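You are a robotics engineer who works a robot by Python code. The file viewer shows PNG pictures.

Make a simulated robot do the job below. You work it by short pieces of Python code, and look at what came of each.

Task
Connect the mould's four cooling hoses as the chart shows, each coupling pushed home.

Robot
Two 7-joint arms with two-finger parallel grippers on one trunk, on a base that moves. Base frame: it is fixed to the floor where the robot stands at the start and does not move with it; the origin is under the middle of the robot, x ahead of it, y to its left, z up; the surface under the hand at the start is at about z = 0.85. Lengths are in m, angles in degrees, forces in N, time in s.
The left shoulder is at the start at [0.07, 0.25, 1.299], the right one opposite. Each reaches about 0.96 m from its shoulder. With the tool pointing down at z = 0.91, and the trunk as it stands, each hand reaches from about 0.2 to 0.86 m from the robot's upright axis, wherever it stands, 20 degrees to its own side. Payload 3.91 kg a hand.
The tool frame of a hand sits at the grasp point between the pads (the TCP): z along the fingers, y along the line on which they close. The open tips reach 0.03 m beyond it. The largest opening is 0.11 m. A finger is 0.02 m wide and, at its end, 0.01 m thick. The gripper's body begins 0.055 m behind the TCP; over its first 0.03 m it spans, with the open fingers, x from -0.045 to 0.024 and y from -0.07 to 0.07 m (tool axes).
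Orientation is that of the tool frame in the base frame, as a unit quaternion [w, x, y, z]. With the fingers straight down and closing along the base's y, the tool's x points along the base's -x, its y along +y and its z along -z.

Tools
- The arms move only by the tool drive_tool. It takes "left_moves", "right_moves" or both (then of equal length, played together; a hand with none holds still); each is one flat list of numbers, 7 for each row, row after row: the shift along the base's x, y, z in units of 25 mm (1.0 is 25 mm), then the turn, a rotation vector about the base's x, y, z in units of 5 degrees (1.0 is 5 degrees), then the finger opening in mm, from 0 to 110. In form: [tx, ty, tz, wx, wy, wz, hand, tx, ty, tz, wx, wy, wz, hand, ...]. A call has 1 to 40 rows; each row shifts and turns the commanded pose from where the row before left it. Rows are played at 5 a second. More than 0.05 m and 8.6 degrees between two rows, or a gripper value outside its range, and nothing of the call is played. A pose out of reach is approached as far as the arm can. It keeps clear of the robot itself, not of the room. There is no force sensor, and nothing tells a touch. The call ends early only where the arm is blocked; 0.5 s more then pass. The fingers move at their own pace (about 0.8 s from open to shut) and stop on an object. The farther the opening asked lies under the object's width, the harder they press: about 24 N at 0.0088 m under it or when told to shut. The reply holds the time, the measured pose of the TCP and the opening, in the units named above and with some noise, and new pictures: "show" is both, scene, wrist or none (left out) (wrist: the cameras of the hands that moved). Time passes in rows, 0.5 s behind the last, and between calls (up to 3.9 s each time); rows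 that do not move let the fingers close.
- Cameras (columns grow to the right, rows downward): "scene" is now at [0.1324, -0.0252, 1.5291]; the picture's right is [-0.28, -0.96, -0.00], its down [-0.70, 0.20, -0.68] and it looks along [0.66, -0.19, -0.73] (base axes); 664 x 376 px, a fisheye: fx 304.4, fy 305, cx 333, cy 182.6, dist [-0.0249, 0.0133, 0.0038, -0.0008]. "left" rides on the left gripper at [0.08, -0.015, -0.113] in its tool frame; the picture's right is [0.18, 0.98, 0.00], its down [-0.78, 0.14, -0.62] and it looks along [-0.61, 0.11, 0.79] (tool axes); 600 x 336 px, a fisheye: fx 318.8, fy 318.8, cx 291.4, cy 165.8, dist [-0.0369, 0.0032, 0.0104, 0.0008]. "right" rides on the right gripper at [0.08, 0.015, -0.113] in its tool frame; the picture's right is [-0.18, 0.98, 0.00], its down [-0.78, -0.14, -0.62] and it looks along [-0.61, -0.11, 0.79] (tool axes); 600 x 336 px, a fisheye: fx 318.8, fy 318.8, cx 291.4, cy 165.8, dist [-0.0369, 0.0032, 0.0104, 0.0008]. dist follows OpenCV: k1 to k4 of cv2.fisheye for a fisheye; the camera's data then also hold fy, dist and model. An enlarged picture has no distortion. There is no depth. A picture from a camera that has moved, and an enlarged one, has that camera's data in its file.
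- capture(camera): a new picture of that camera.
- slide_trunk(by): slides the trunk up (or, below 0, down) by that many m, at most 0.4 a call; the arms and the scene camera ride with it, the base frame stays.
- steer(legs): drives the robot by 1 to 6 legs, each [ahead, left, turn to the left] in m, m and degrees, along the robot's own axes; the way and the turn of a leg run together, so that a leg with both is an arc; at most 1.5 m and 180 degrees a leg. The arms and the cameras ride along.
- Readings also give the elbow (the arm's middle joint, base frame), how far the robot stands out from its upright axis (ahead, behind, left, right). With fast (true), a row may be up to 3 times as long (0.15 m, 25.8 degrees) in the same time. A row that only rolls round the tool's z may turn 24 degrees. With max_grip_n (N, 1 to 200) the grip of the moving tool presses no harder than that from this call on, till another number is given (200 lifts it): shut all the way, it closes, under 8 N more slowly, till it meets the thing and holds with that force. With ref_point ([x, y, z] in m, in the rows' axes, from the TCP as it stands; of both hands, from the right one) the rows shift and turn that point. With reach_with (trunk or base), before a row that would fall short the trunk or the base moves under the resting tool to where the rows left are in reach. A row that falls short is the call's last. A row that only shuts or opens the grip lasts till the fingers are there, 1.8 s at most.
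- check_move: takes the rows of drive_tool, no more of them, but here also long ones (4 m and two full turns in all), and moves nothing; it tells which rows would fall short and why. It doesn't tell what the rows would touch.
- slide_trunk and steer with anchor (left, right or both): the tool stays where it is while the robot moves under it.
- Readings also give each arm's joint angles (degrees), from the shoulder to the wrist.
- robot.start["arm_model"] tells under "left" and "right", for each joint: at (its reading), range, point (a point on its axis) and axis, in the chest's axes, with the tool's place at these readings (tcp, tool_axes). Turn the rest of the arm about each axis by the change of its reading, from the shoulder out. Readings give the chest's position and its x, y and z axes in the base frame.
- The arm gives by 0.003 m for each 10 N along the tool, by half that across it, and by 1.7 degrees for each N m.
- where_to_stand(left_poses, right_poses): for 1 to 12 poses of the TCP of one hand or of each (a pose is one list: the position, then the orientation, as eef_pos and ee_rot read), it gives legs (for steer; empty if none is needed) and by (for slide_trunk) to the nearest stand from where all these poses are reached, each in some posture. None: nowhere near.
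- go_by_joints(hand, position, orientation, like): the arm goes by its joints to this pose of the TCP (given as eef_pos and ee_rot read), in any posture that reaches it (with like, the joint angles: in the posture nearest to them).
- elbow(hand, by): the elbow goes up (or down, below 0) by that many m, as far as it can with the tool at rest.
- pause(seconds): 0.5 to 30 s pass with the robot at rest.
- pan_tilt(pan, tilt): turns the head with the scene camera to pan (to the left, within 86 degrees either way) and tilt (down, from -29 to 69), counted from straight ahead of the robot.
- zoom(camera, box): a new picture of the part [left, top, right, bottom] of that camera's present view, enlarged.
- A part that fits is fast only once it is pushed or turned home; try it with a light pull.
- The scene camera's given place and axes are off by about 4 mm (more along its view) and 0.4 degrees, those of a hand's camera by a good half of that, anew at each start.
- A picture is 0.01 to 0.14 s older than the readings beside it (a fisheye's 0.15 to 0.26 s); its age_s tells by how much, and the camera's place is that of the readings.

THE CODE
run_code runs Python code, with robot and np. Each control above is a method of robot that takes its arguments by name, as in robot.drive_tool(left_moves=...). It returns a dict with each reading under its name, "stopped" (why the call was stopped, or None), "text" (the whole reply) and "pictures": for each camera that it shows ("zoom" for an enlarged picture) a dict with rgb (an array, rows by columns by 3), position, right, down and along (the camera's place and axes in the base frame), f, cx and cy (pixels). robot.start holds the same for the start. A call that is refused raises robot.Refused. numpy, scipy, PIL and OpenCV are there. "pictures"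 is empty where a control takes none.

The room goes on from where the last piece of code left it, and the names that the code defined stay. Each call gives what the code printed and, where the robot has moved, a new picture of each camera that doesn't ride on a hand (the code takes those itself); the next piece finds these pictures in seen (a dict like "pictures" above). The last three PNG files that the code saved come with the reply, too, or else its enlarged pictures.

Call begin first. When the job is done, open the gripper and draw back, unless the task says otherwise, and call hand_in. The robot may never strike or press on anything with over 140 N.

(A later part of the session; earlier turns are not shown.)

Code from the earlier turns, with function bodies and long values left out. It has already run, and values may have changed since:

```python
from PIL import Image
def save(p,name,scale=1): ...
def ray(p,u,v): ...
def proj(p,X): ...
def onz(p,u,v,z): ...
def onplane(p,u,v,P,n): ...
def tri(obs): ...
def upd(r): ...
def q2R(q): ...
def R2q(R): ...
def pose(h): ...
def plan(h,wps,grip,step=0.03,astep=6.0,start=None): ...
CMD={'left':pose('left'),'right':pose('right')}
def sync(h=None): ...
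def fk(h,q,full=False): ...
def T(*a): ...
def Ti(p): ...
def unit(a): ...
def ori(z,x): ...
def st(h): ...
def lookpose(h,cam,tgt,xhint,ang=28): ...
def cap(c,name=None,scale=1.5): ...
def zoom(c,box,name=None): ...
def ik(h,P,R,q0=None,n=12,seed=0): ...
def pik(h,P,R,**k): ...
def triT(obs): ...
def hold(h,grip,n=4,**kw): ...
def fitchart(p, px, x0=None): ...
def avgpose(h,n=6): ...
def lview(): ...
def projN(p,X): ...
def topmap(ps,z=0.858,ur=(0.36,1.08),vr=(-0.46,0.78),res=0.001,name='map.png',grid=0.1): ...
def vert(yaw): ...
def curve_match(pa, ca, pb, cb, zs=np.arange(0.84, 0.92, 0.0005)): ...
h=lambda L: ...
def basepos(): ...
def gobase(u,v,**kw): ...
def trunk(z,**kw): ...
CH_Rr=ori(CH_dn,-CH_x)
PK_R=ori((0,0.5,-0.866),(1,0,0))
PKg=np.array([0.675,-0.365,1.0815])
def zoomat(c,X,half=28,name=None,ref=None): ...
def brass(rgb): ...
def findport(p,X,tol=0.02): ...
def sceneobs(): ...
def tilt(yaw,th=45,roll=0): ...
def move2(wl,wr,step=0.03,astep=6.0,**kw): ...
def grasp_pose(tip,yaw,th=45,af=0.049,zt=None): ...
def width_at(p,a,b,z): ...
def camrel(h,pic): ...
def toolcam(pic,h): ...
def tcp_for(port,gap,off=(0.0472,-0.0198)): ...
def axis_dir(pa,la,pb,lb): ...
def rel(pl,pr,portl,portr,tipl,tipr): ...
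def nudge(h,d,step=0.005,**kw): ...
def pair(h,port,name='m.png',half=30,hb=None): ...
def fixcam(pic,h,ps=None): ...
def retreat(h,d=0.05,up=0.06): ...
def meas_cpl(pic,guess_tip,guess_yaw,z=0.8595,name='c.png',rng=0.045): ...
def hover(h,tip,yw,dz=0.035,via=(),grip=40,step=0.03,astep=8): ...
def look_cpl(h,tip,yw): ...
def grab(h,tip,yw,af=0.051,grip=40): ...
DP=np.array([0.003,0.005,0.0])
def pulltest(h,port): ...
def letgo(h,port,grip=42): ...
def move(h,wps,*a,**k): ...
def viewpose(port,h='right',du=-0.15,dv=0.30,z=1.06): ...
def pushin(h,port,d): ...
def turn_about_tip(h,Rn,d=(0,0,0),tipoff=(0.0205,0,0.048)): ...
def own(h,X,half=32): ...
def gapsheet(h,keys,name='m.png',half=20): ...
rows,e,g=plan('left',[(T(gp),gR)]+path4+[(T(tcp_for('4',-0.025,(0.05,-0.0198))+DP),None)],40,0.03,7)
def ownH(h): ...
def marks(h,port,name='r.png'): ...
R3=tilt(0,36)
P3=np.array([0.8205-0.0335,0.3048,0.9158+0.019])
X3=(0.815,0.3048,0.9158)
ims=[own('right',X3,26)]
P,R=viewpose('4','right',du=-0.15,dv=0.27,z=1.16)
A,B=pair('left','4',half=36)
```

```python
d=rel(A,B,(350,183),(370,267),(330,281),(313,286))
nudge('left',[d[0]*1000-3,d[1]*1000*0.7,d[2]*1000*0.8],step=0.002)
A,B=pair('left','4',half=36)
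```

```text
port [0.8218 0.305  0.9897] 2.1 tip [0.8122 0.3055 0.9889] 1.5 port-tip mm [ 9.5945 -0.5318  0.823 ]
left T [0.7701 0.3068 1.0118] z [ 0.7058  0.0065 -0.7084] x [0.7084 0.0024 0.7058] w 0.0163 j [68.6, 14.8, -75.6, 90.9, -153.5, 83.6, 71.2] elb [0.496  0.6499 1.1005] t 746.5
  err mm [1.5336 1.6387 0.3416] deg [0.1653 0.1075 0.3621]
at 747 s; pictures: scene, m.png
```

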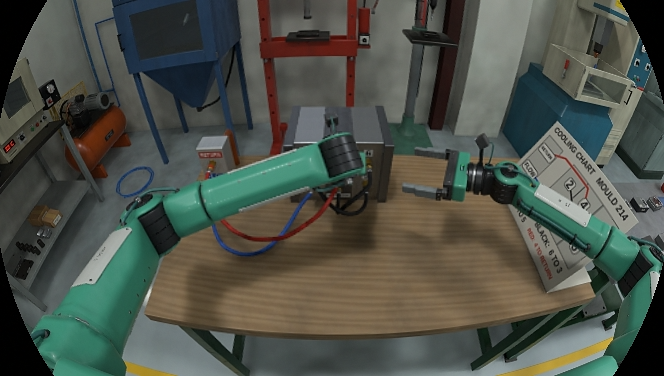

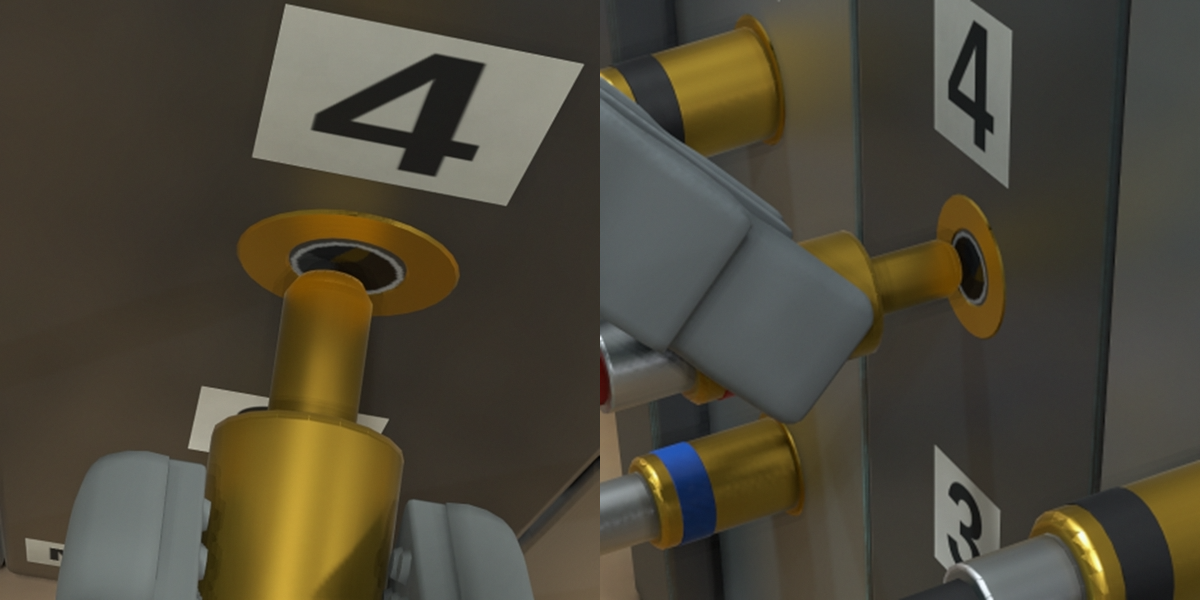

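```python
d=rel(A,B,(348,265),(370,267),(330,281),(354,264))
pushin('left','4',np.array([d[0]+0.0005,d[1]*0.7,d[2]*0.7]))
lag=Ti(CMD['left'][0]-pose('left')[0])[0]*1000
if lag<9 and Ti(pose('left')[0])[0]>0.782:
    nudge('left',[10.5-lag,0,0],step=0.001); pair('left','4','m3.png',half=36)
```

```text
port [0.8216 0.3047 0.9898] 2.0 tip [0.8196 0.3063 0.9901] 1.8 port-tip mm [ 1.9618 -1.5542 -0.2405]
left T [0.7762 0.3055 1.0099] z [ 0.7032  0.0025 -0.7109] x [ 0.7109 -0.0001  0.7032] w 0.0163 j [68.8, 14.3, -75.4, 89.2, -153.1, 82.5, 70.3] elb [0.496  0.6485 1.1017] t 748.8
  err mm [-1.3771  1.4447 -1.3901] deg [0.1063 0.3118 0.0943]
left T [0.7875 0.3039 1.0105] z [ 0.7001  0.0119 -0.7139] x [0.7139 0.0032 0.7002] w 0.0163 j [69.3, 13.1, -75.2, 86.1, -152.6, 81.7, 69.3] elb [0.5027 0.6383 1.1018] t 751.8
  err mm [-6.1035 -0.1635 -0.7901] deg [0.3546 0.5583 0.6104]
left T [0.7884 0.3039 1.0105] z [ 0.6929  0.0088 -0.721 ] x [0.721  0.0007 0.6929] w 0.0164 j [69.4, 13.1, -75.1, 85.5, -151.9, 81.4, 68.7] elb [0.5027 0.6363 1.1018] t 753.6
  err mm [-9.5537 -0.0962 -0.7901] deg [0.329  1.138  0.3809]
at 754 s; pictures: scene, m1.png, m2.png, m3.png
```

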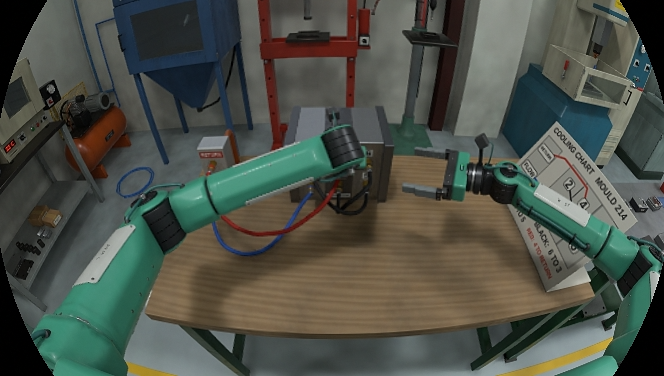

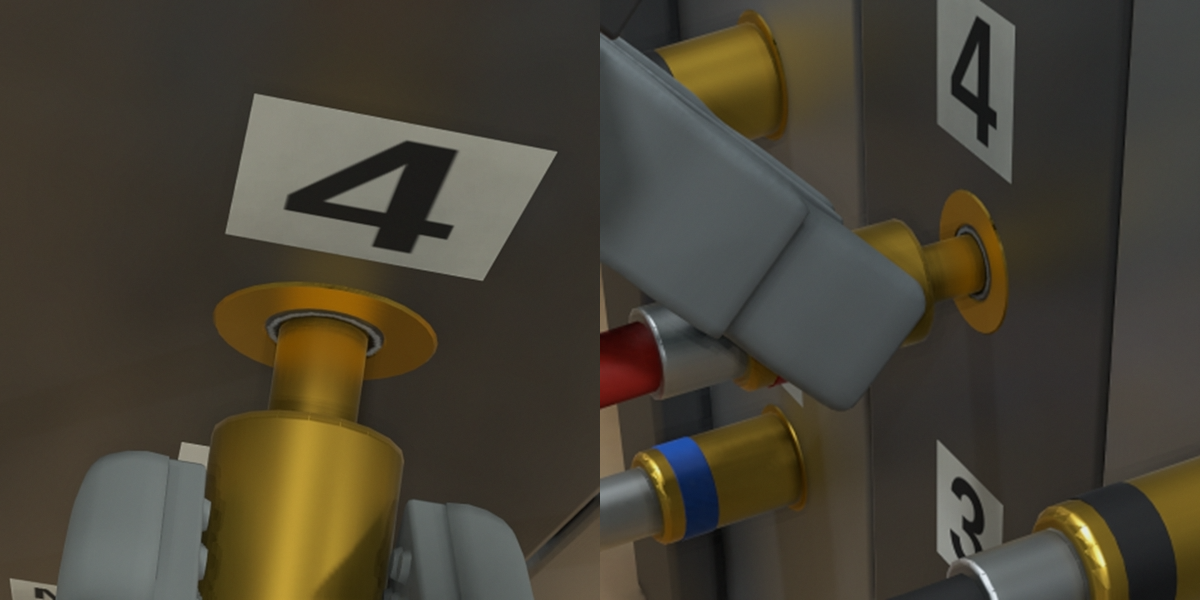

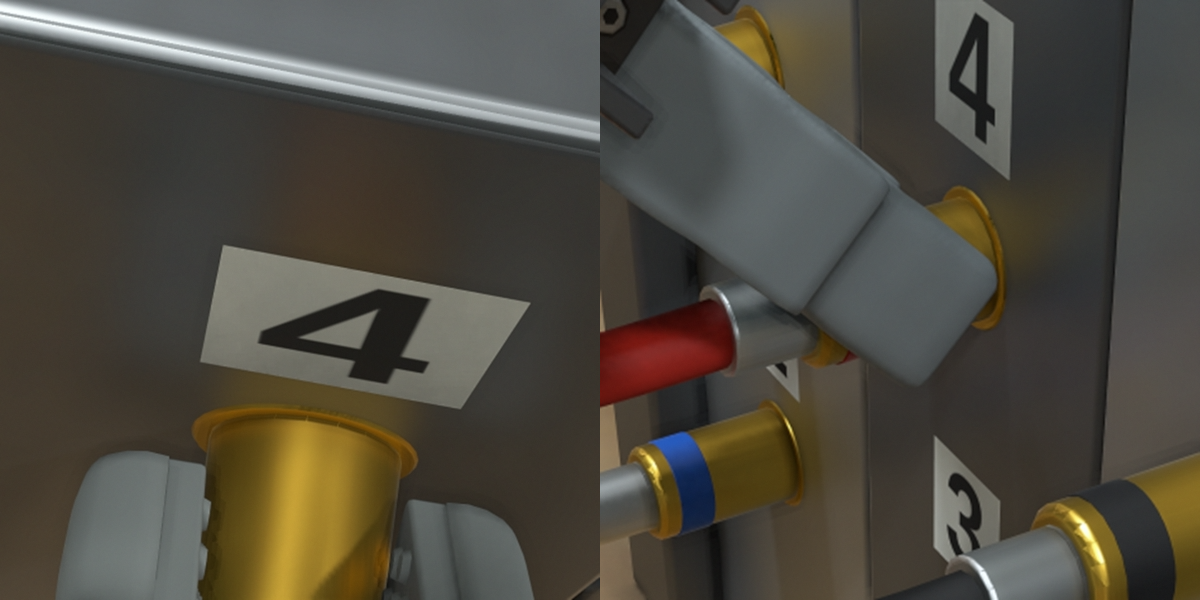

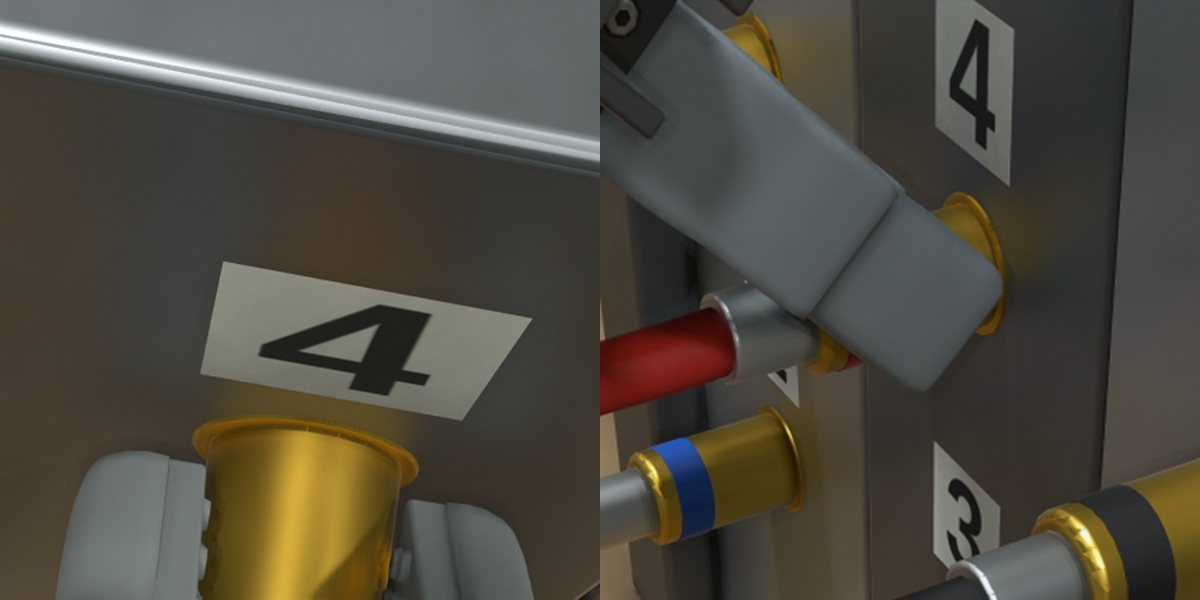

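```python
pulltest('left','4'); letgo('left','4',grip=38)
move('left',[(T(0.77,0.315,1.12),tilt(0,25)),(T(0.778,0.345,1.10),None)],grip=110,step=0.02,quiet=True)
upd(robot.pause(seconds=0.6)); ref=gapsheet('left','246135','m.png')
move('left',[(T(0.778,0.58,1.10),None)],step=0.03,quiet=True)
upd(robot.pause(seconds=0.6)); ref=gapsheet('left','RF','m2.png')
move('left',[(T(0.66,0.66,1.25),tilt(0,25))],step=0.03,quiet=True)
upd(robot.pause(seconds=0.6))
zH=zoom('scene',[190,110,410,330],'z1.png'); rH=fixcam(cap('right'),'right')
```

```text
left T [0.7878 0.3051 1.01  ] z [ 0.7113  0.0011 -0.7029] x [0.7029 0.0017 0.7113] w 0.0164 j [69.8, 14.1, -76.2, 87.6, -153.0, 81.0, 70.5] elb [0.5031 0.6436 1.105 ] t 756.0
  err mm [ 3.7253  1.0666 -1.2901] deg [-0.0241 -0.3434  0.1136]
left T [0.7876 0.3038 1.011 ] z [ 0.7088  0.0063 -0.7054] x [ 0.7054 -0.0001  0.7088] w 0.0375 j [69.9, 13.7, -76.1, 87.1, -152.6, 81.3, 70.2] elb [0.5039 0.6415 1.1082] t 758.9
left T [0.7532 0.3046 1.1065] z [ 0.7088  0.0063 -0.7054] x [ 0.7054 -0.0001  0.7088] w 0.0375 j [75.7, 14.6, -71.5, 95.5, -146.8, 92.2, 69.8] elb [0.5124 0.6484 1.1465] t 761.3
  err mm [ 0.4334  0.5698 -0.1454] deg [ 0.2582 -0.1346  0.2547]
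at 770 s; pictures: scene, m.png, m2.png, z1.png
```

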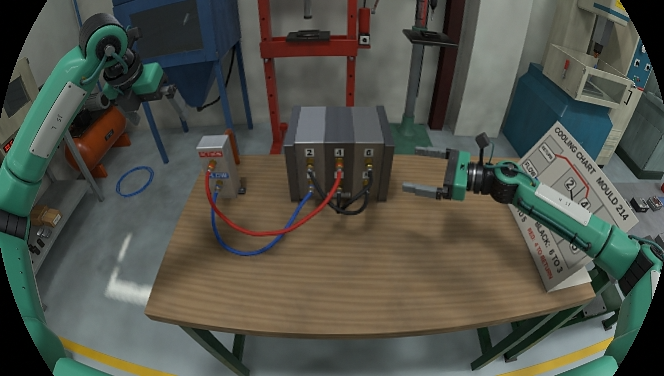

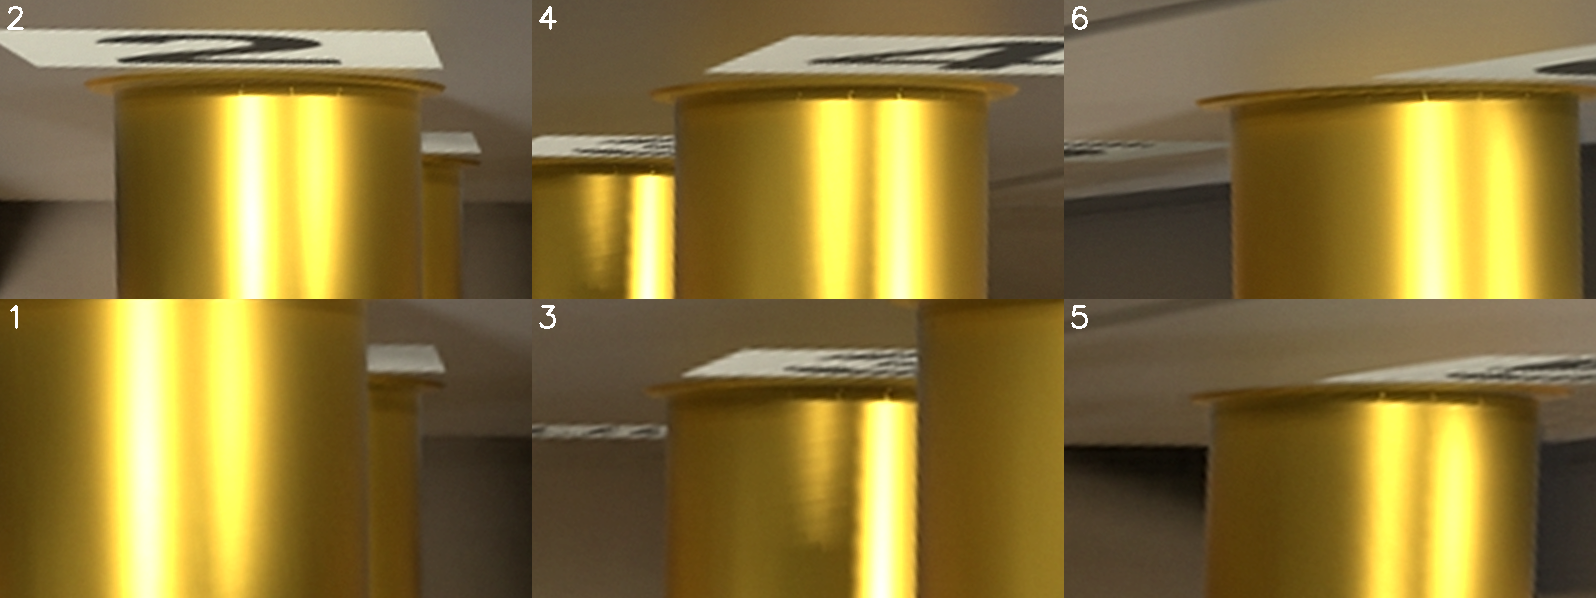

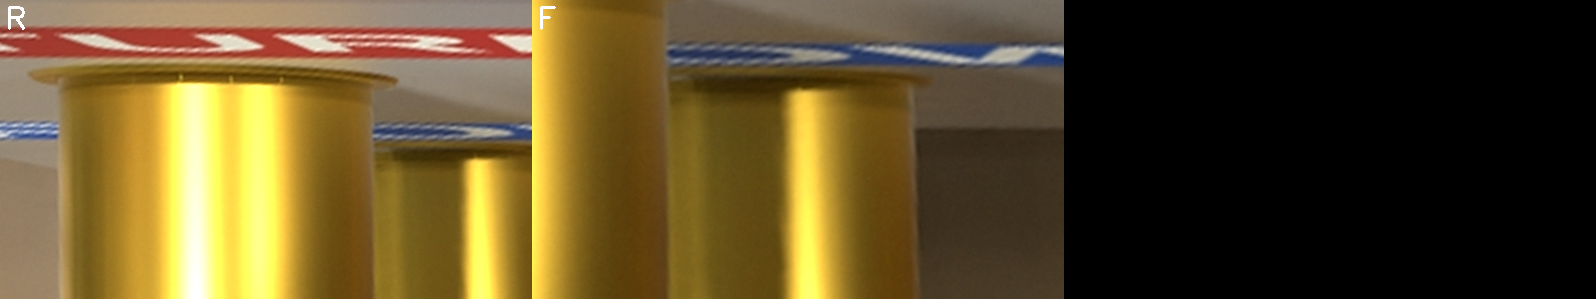

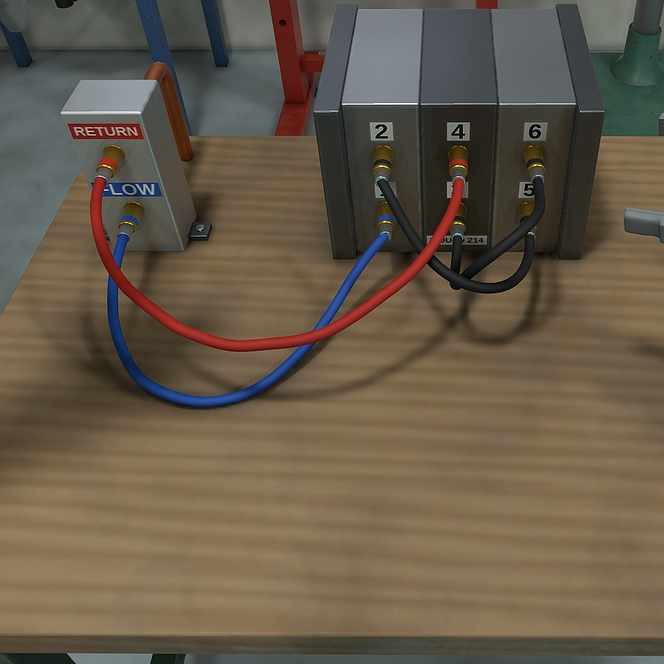

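```python
R2_=tilt(0,38); z2=Ti(R2_.apply([0,0,1])); P2=np.array([0.8205-0.0335,0.3797,0.9905+0.019])
move('left',[(T(0.73,0.42,1.14),R2_),(T(P2-z2*0.07),R2_)],grip=34,step=0.025,quiet=True)
move('left',[(T(P2-z2*0.03),R2_)],step=0.01)
marks('left','2','l.png')
```

```text
left T [0.7674 0.3808 1.0324] z [ 0.6192  0.0065 -0.7852] x [0.7853 0.0006 0.6192] w 0.0339 j [71.0, 23.7, -73.0, 95.4, -141.9, 84.8, 66.0] elb [0.4865 0.7072 1.1258] t 775.3
  err mm [-1.1242  1.0569 -0.7403] deg [ 0.2731 -0.2559  0.2595]
at 776 s; pictures: scene, l.png
```

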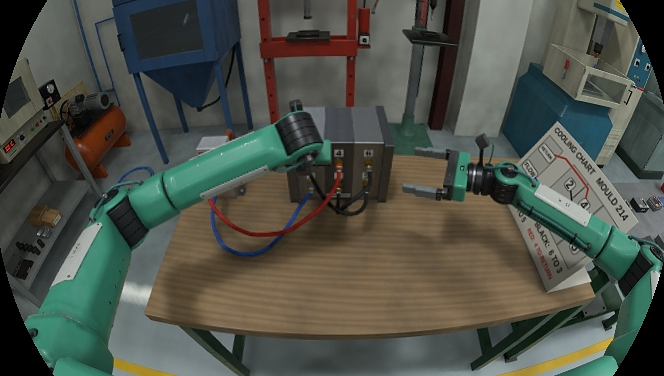

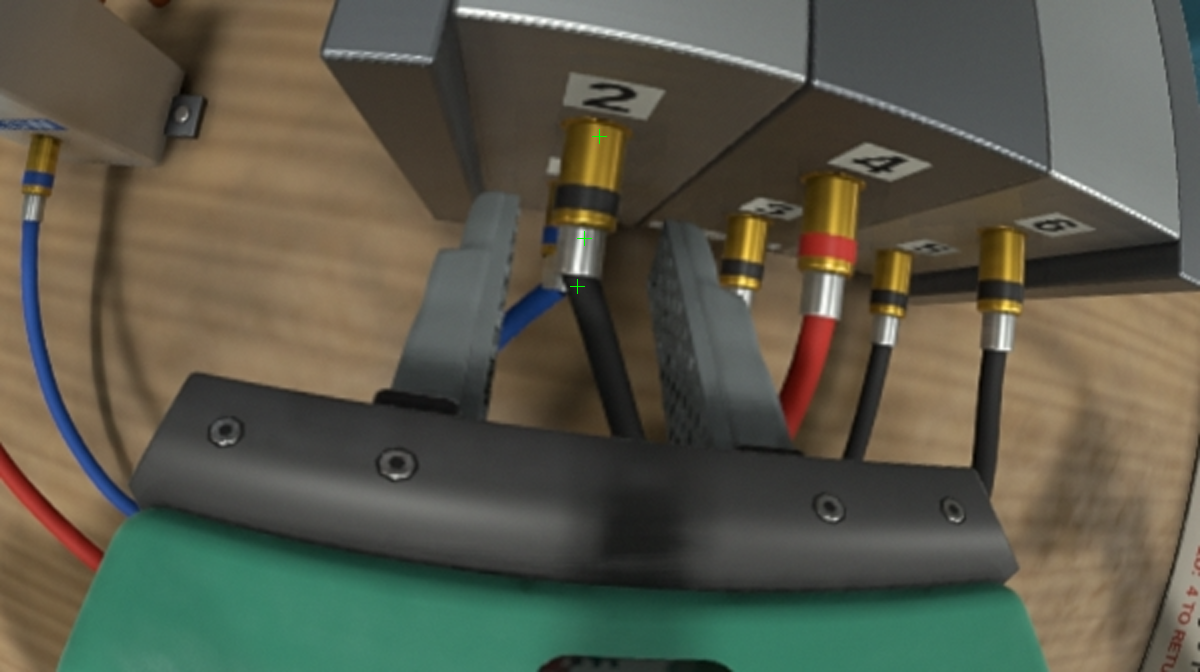

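```python
move('left',[(T(P2),R2_)],step=0.008)
hold('left',0,5)
X2=(0.815,0.3797,0.9905); ims=[own('left',X2,26)]
nudge('left',[10.5,0,0],step=0.0015); ims.append(own('left',X2,26))
nudge('left',[-9.5,0,0],step=0.002)
hold('left',34,4); ims.append(own('left',X2,26))
Image.fromarray(np.hstack([i[:450,50:550] for i in ims])).save('m1.png')
retreat('left')
move('left',[(T(0.60,0.70,1.2),vert(-60))],step=0.03,quiet=True)
move('right',[(T(0.66,0.05,1.15),ori((0,0.7,-0.7),(1,0,0)))],grip=50,step=0.03,astep=7)
trunk(1.46)
gobase(0.07,-0.03); st('left'); st('right')
upd(robot.pan_tilt(pan=0,tilt=52)); upd(robot.pause(seconds=0.5))
zs=zoom('scene',[290,90,530,330],'z1.png')
```

```text
left T [0.7874 0.3819 1.0076] z [ 0.6178  0.0068 -0.7863] x [0.7863 0.0026 0.6178] w 0.0339 j [69.8, 22.7, -73.8, 90.7, -143.2, 80.9, 64.4] elb [0.486  0.7039 1.1141] t 777.1
  err mm [ 0.393  2.192 -1.9  ] deg [ 0.2155 -0.157   0.3586]
left T [0.7866 0.3807 1.0078] z [ 0.6164  0.0033 -0.7874] x [ 0.7874 -0.0003  0.6164] w 0.0167 j [69.8, 22.7, -73.7, 90.7, -143.0, 80.8, 64.3] elb [0.4851 0.7054 1.1155] t 778.5
left T [0.7889 0.3792 1.0072] z [ 0.6052  0.007  -0.796 ] x [ 0.796  -0.0003  0.6052] w 0.017 j [70.1, 21.9, -73.6, 88.9, -141.9, 80.8, 63.2] elb [0.4904 0.6994 1.1148] t 780.8
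  err mm [-8.5512 -0.5189 -2.3   ] deg [0.3312 0.7533 0.2315]
left T [0.7896 0.3804 1.0083] z [ 0.6177  0.0062 -0.7864] x [0.7864 0.0008 0.6177] w 0.0167 j [69.9, 22.4, -73.7, 90.2, -143.1, 80.8, 64.2] elb [0.4887 0.7035 1.1163] t 782.4
  err mm [ 1.6207  0.7335 -1.2   ] deg [ 0.2521 -0.1497  0.2523]
left T [0.7869 0.3796 1.0068] z [ 0.616   0.0041 -0.7877] x [0.7877 0.0019 0.616 ] w 0.0338 j [69.7, 22.5, -73.6, 90.5, -143.2, 80.8, 64.4] elb [0.4902 0.703  1.1135] t 783.6
left T [0.7559 0.3803 1.107 ] z [ 0.616   0.0041 -0.7877] x [0.7877 0.0019 0.616 ] w 0.0338 j [76.6, 23.7, -69.7, 98.1, -136.4, 91.1, 65.1] elb [0.4957 0.7097 1.1583] t 786.1
  err mm [-1.3196  0.6195 -1.9005] deg [ 0.1173 -0.0279  0.2294]
right T [0.66   0.0502 1.1493] z [ 0.0032  0.7053 -0.7089] x [ 1.     -0.0055 -0.001 ] w 0.0499 j [108.6, 60.7, -108.2, 96.1, -41.1, 64.5, 23.7] elb [ 0.336  -0.2727  1.3015] t 793.6
  err mm [ 0.0295  0.2039 -0.7   ] deg [-0.1492  0.0568 -0.3153]
chest z 1.4567
base (array([ 0.0703, -0.036 ]), -0.10000000000000142) [0.705, 0.29, 0.679, 0.668]
left T [0.6093 0.3445 1.4208] z [ 0.0025  0.0012 -1.    ] x [ 0.4993 -0.8664  0.0002] w 0.0338 j [93.8, 63.6, -71.2, 104.0, -82.8, 110.8, -18.1] elb [0.3341 0.5644 1.4793] t 800.3
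right T [ 0.6681 -0.3048  1.3691] z [ 0.0014  0.705  -0.7092] x [ 1.     -0.0048 -0.0028] w 0.0499 j [109.2, 60.6, -108.7, 96.1, -40.8, 64.5, 23.7] elb [ 0.3432 -0.6258  1.5217] t 800.3
at 802 s; pictures: scene, m1.png, z1.png
```

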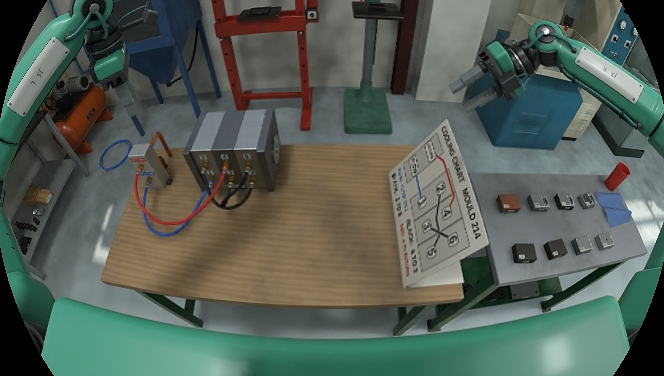

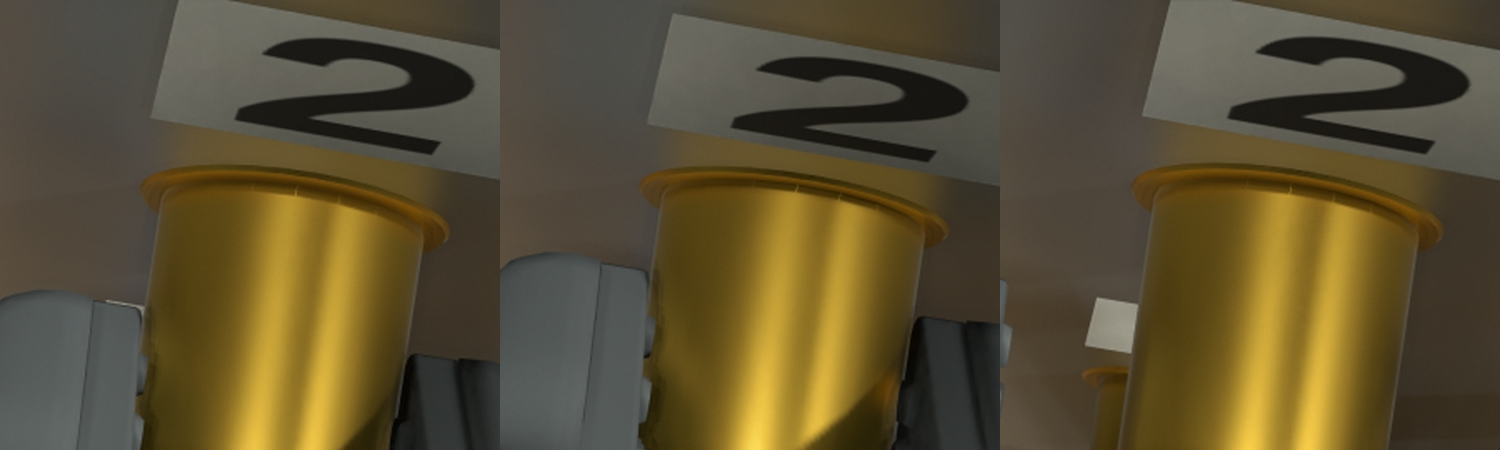

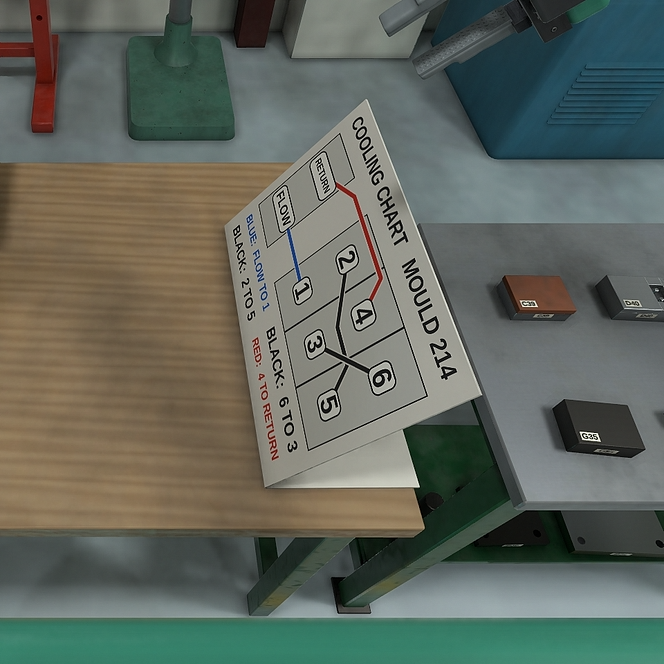

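```python
zPK=np.array([0,0.5,-0.866])
move('right',[(T(PKg-zPK*0.12),PK_R)],grip=50,step=0.03)
move('right',[(T(PKg+[0,0.0015,0.001]),PK_R)],step=0.015)
upd(robot.pause(seconds=0.5)); r1=fixcam(cap('right','r.png',2),'right')
```

```text
right T [ 0.6737 -0.4243  1.1863] z [ 0.0014  0.4969 -0.8678] x [1.     0.0006 0.0019] w 0.0499 j [98.0, 62.8, -116.6, 87.1, -53.8, 62.0, 9.7] elb [ 0.338  -0.6359  1.4731] t 804.1
  err mm [-1.3477  0.6975  0.88  ] deg [-0.206  -0.1114  0.0363]
right T [ 0.6739 -0.3623  1.0831] z [ 0.0014  0.4969 -0.8678] x [1.     0.0006 0.0019] w 0.0499 j [88.1, 54.6, -119.2, 85.6, -53.7, 48.3, 9.6] elb [ 0.3853 -0.605   1.4382] t 806.4
  err mm [-1.0641  1.2278  0.6   ] deg [-0.206  -0.1114  0.0363]
at 807 s; pictures: scene, r.png
```

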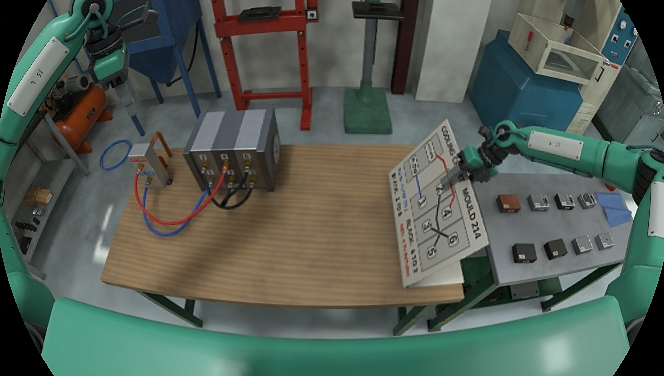

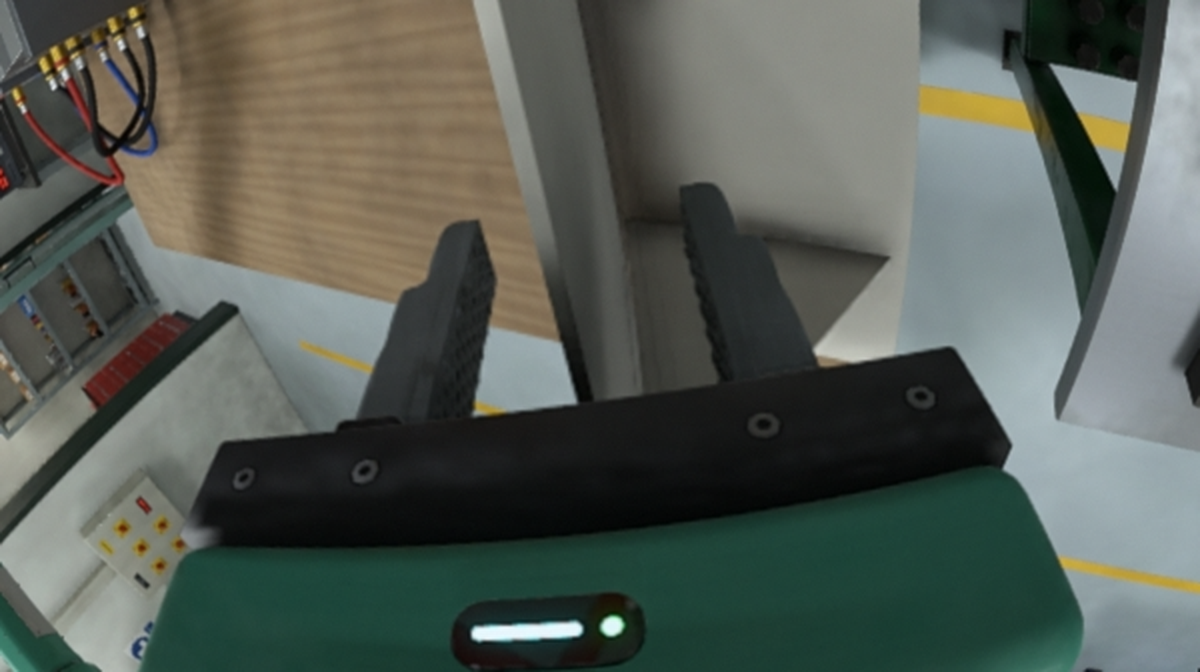

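```python
hold('right',0,6)
zg=CMD['right'][0][2]; zc=zg+0.012
move('right',[(CMD['right'][0]+[0,0,0.012],None)],step=0.004)
move('right',[(T(0.675,-0.12,zc),CH_Rr),(T(0.62,-0.10,zc),None)],step=0.01,astep=3)
upd(robot.pause(seconds=0.6)); zs=zoom('scene',[250,110,490,350],'z1.png')
```

```text
right T [ 0.6744 -0.3625  1.0829] z [ 0.0001  0.5003 -0.8659] x [1.     0.0027 0.0017] w 0.0031 j [88.1, 54.6, -119.2, 85.5, -53.7, 48.3, 9.4] elb [ 0.3853 -0.605   1.4382] t 808.4
right T [ 0.6736 -0.3626  1.0949] z [-0.0015  0.4945 -0.8692] x [ 1.     -0.0004 -0.002 ] w 0.0031 j [89.6, 55.2, -119.3, 86.7, -54.4, 49.1, 11.1] elb [ 0.3844 -0.6067  1.4423] t 809.6
  err mm [-1.4495  0.8517  0.4   ] deg [-0.3636  0.1132 -0.0198]
right T [ 0.6208 -0.1004  1.0946] z [-0.4983  0.0188 -0.8668] x [0.0278 0.9996 0.0058] w 0.0031 j [86.3, 16.7, -114.7, 76.8, -61.0, 80.1, -36.5] elb [ 0.5284 -0.385   1.4198] t 818.0
  err mm [ 0.7683 -0.3835  0.1   ] deg [ 0.3287 -0.0975 -0.0907]
at 819 s; pictures: scene, z1.png
```

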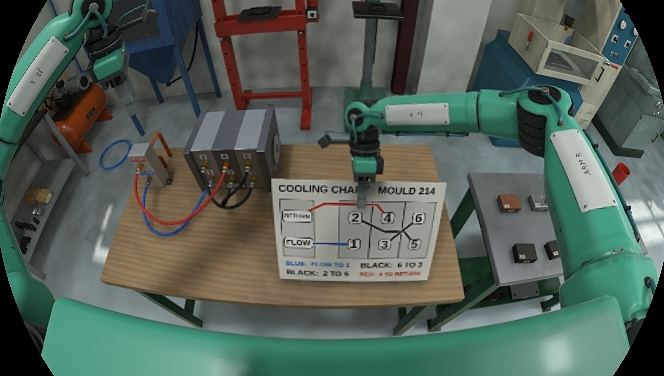

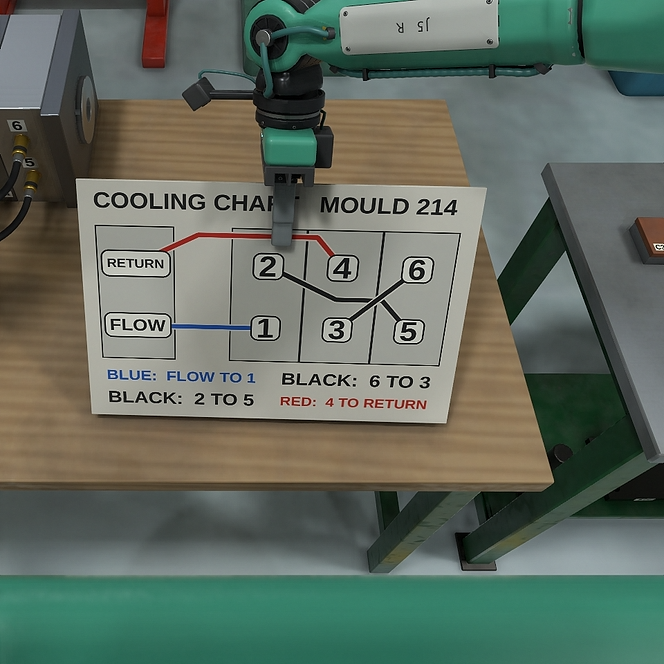

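```python
move('right',[(T(0.59,-0.10,zc),None)],step=0.008,quiet=True)
upd(robot.steer(legs=[[-0.06,0,0]])); upd(robot.pause(seconds=0.5)); sync(); st('right')
upd(robot.steer(legs=[[0,0.30,0]])); upd(robot.pause(seconds=0.5)); sync(); st('right'); print(basepos())
zs=zoom('scene',[210,110,490,370],'z1.png')
```

```text
right T [ 0.5293 -0.0998  1.0953] z [-0.4983  0.0188 -0.8668] x [0.0278 0.9996 0.0058] w 0.0031 j [86.8, 18.6, -115.0, 83.6, -62.1, 77.6, -32.3] elb [ 0.4641 -0.3987  1.4266] t 821.8
right T [0.5319 0.189  1.0955] z [-0.4985  0.0241 -0.8666] x [0.0381 0.9993 0.0059] w 0.0031 j [86.8, 18.7, -115.0, 83.4, -62.1, 77.7, -32.6] elb [ 0.4602 -0.1123  1.4206] t 824.6
(array([0.0097, 0.2572]), -0.8999999999999986)
at 825 s; pictures: scene, z1.png
```

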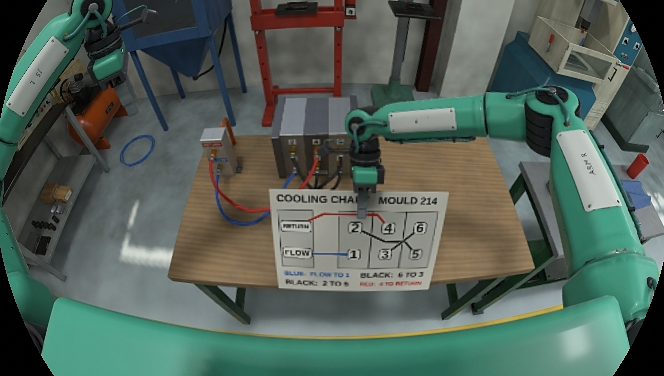

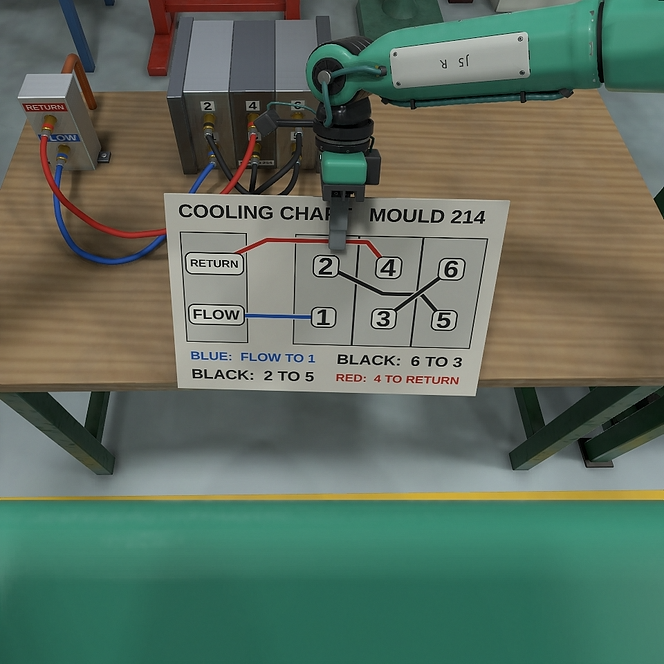

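```python
upd(robot.steer(legs=[[0,0.188,0]])); upd(robot.pause(seconds=0.5)); sync(); st('right'); print(basepos())
move('right',[(T(0.53,0.378,zg+0.012),CH_Rr),(T(0.53,0.378,zg+0.002),None)],step=0.004,astep=1)
P,R=lookpose('left',(0.64,0.95,1.16),(0.67,0.52,0.93),(0,-0.3,1),ang=20); print(Ti(P))
move('left',[(T(0.62,0.86,1.25),tilt(-85,45)),(P,R)],grip=110,step=0.035,astep=7)
upd(robot.pause(seconds=0.6))
def side(name):
    upd(robot.pause(seconds=0.6)); return zoom('left',[190,0,390,170],name)
side('l.png');
```

```text
right T [0.534  0.3752 1.0946] z [-0.5006  0.0214 -0.8654] x [0.0389 0.9992 0.0022] w 0.0031 j [86.8, 18.6, -115.0, 83.3, -62.1, 77.7, -32.5] elb [0.4662 0.0774 1.4277] t 827.2
(array([0.0142, 0.4423]), -0.6999999999999993)
right T [0.5295 0.3779 1.0834] z [-0.4975  0.0164 -0.8673] x [0.0281 0.9996 0.0028] w 0.0031 j [85.8, 17.9, -115.3, 83.0, -62.9, 77.0, -32.5] elb [0.4693 0.0828 1.4165] t 828.4
  err mm [-0.5083 -0.1069 -1.1   ] deg [ 0.1578 -0.1504 -0.1099]
[0.6328 0.8488 1.0646]
left T [0.6353 0.8474 1.0633] z [ 0.064  -0.9881 -0.1399] x [-0.0114 -0.1409  0.99  ] w 0.1099 j [43.7, 47.8, -59.7, 44.3, -25.4, 89.8, -116.9] elb [0.2891 0.9745 1.2559] t 832.4
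  err mm [ 2.4899 -1.3535 -1.3414] deg [-0.0348 -0.1306  0.0997]
at 834 s; pictures: scene, l.png
```

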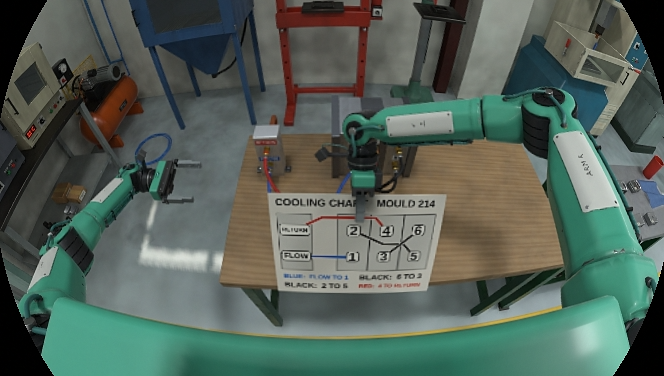

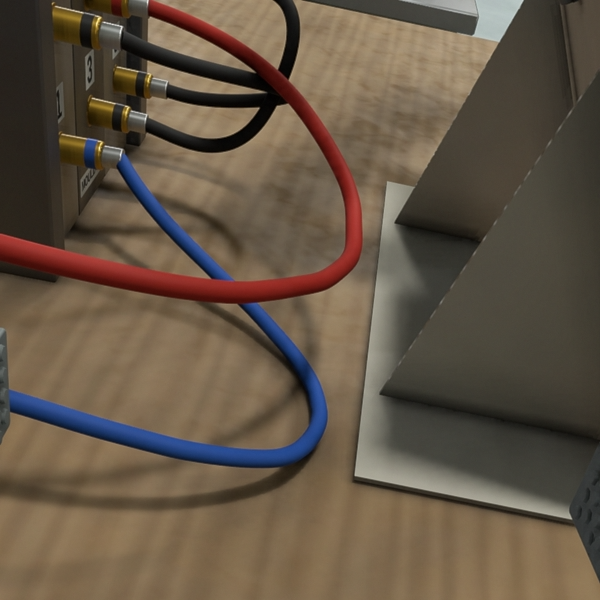

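```python
move('right',[(T(0.57,0.378,zg+0.002),None)],step=0.003); a=side(None)
move('right',[(T(0.60,0.378,zg+0.002),None)],step=0.003); b=side(None)
Image.fromarray(np.hstack([a['rgb'],b['rgb']])).save('m.png')
```

```text
right T [0.5703 0.3766 1.0849] z [-0.5048  0.0105 -0.8632] x [0.0205 0.9998 0.0002] w 0.0031 j [85.0, 15.4, -114.0, 74.1, -61.6, 81.3, -38.0] elb [0.4691 0.0975 1.4098] t 836.7
  err mm [ 0.2891 -1.3922  0.4   ] deg [0.0176 0.3225 0.3237]
right T [0.5992 0.3767 1.0856] z [-0.4957  0.0127 -0.8684] x [ 0.0271  0.9996 -0.0009] w 0.0031 j [84.3, 13.1, -113.2, 67.0, -61.4, 83.7, -41.6] elb [0.4731 0.1174 1.4088] t 839.6
  err mm [-0.8338 -1.3373  1.1   ] deg [-0.0588 -0.2701 -0.0528]
at 840 s; pictures: scene, m.png
```

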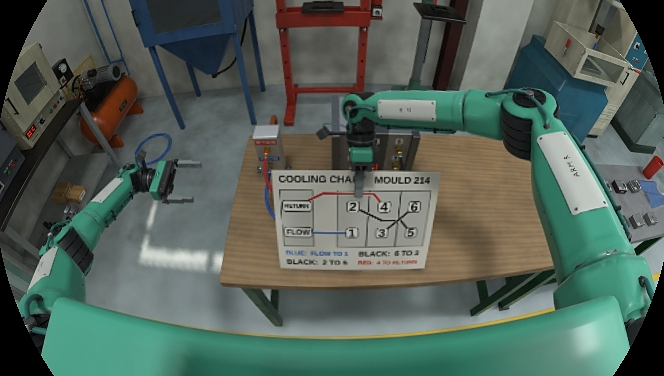

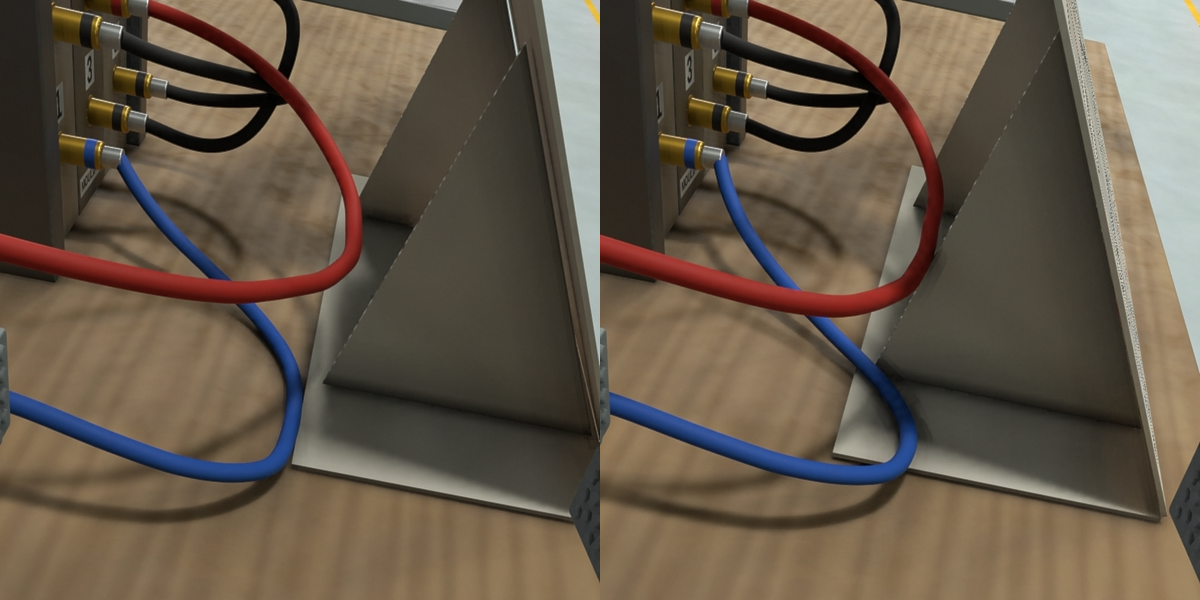

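```python
move('right',[(T(0.627,0.378,zg+0.002),None)],step=0.003); a=side(None)
move('right',[(T(0.653,0.378,zg+0.002),None)],step=0.003); b=side(None)
Image.fromarray(np.hstack([a['rgb'],b['rgb']])).save('m.png')
cap('left','l.png',2); zs=zoom('scene',[250,130,450,330],'z1.png')
```

```text
right T [0.6258 0.3784 1.0833] z [-0.4985  0.0119 -0.8668] x [ 0.0259  0.9997 -0.0012] w 0.0031 j [82.9, 10.1, -112.5, 58.8, -61.2, 86.5, -45.8] elb [0.4738 0.1317 1.3971] t 842.5
  err mm [-1.1685  0.3993 -1.2   ] deg [-0.0705 -0.0918  0.0162]
right T [0.6519 0.3781 1.0845] z [-0.4985  0.0119 -0.8668] x [ 0.0259  0.9997 -0.0012] w 0.0031 j [82.0, 7.1, -112.0, 50.6, -61.2, 89.4, -49.9] elb [0.4747 0.1558 1.3932] t 845.4
  err mm [-1.0538  0.0677  0.    ] deg [-0.0705 -0.0918  0.0162]
at 846 s; pictures: scene, m.png, l.png, z1.png
```

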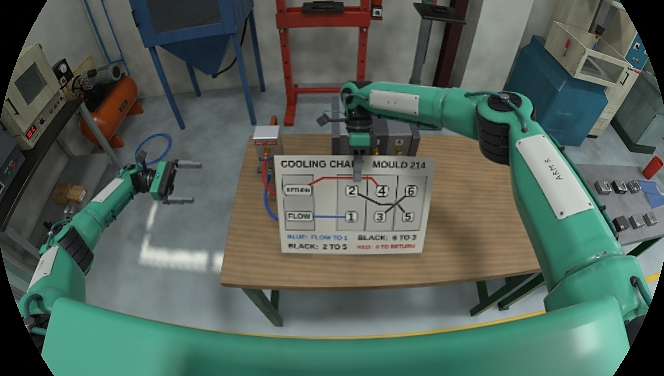

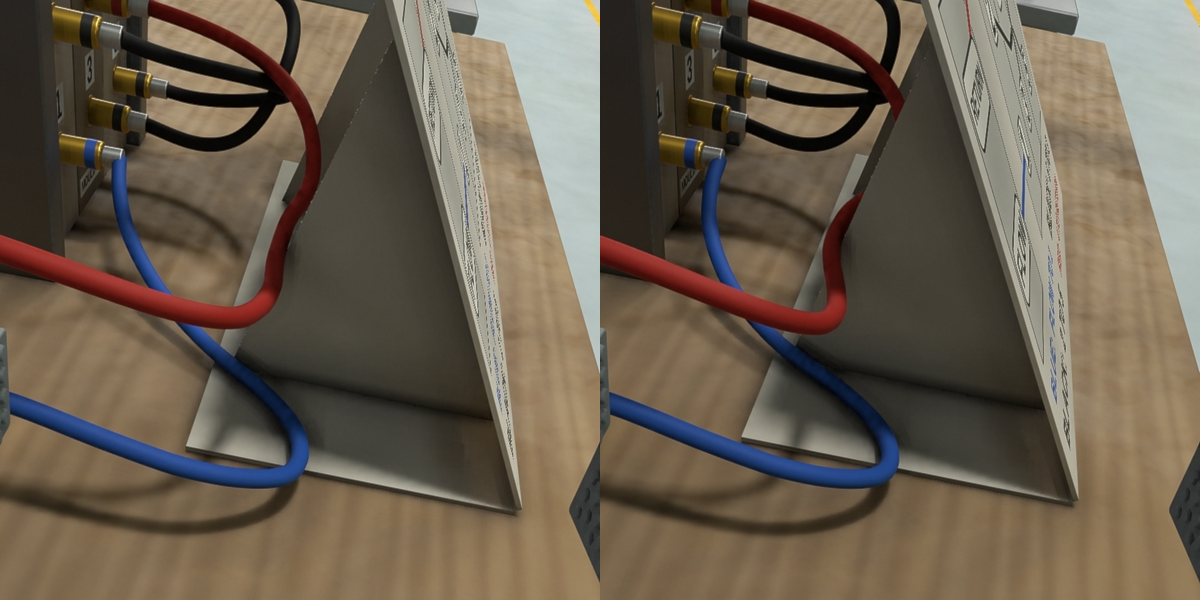

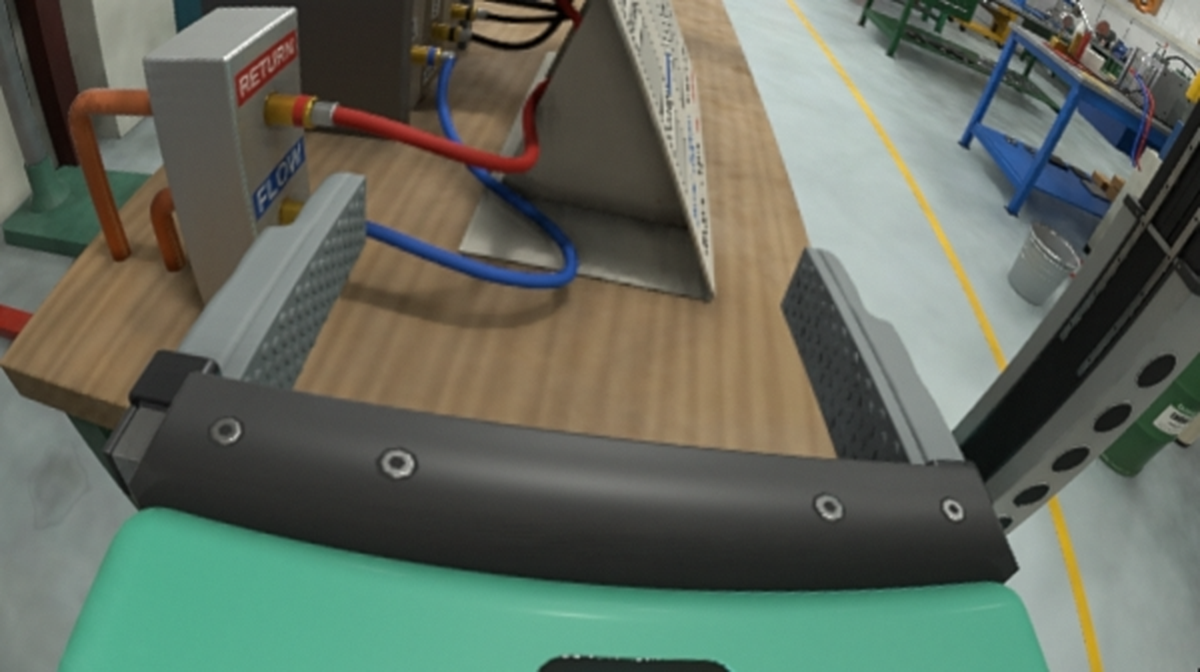

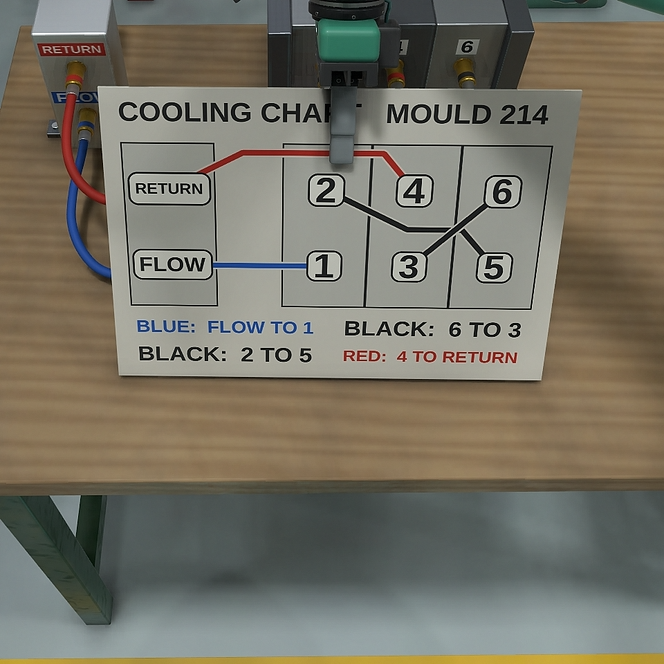

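```python
import inspect
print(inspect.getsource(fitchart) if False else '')
try:
    print(fitchart(zs,[(97,87),(582,90),(119,375),(541,380)]))
except Exception as e:
    print('err',e)
st('right'); st('left')
p=cap('scene','s_now.png',2)
print(zg)
```

```text
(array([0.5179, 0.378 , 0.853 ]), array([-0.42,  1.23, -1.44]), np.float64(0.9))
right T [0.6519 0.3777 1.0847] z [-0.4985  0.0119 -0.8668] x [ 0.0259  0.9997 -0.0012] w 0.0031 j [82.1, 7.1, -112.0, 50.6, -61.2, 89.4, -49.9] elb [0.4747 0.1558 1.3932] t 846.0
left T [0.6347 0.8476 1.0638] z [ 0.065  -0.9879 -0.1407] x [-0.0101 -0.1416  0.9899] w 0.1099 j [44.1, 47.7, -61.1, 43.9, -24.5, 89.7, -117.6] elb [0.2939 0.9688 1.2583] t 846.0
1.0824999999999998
at 846 s; pictures: s_now.png
```

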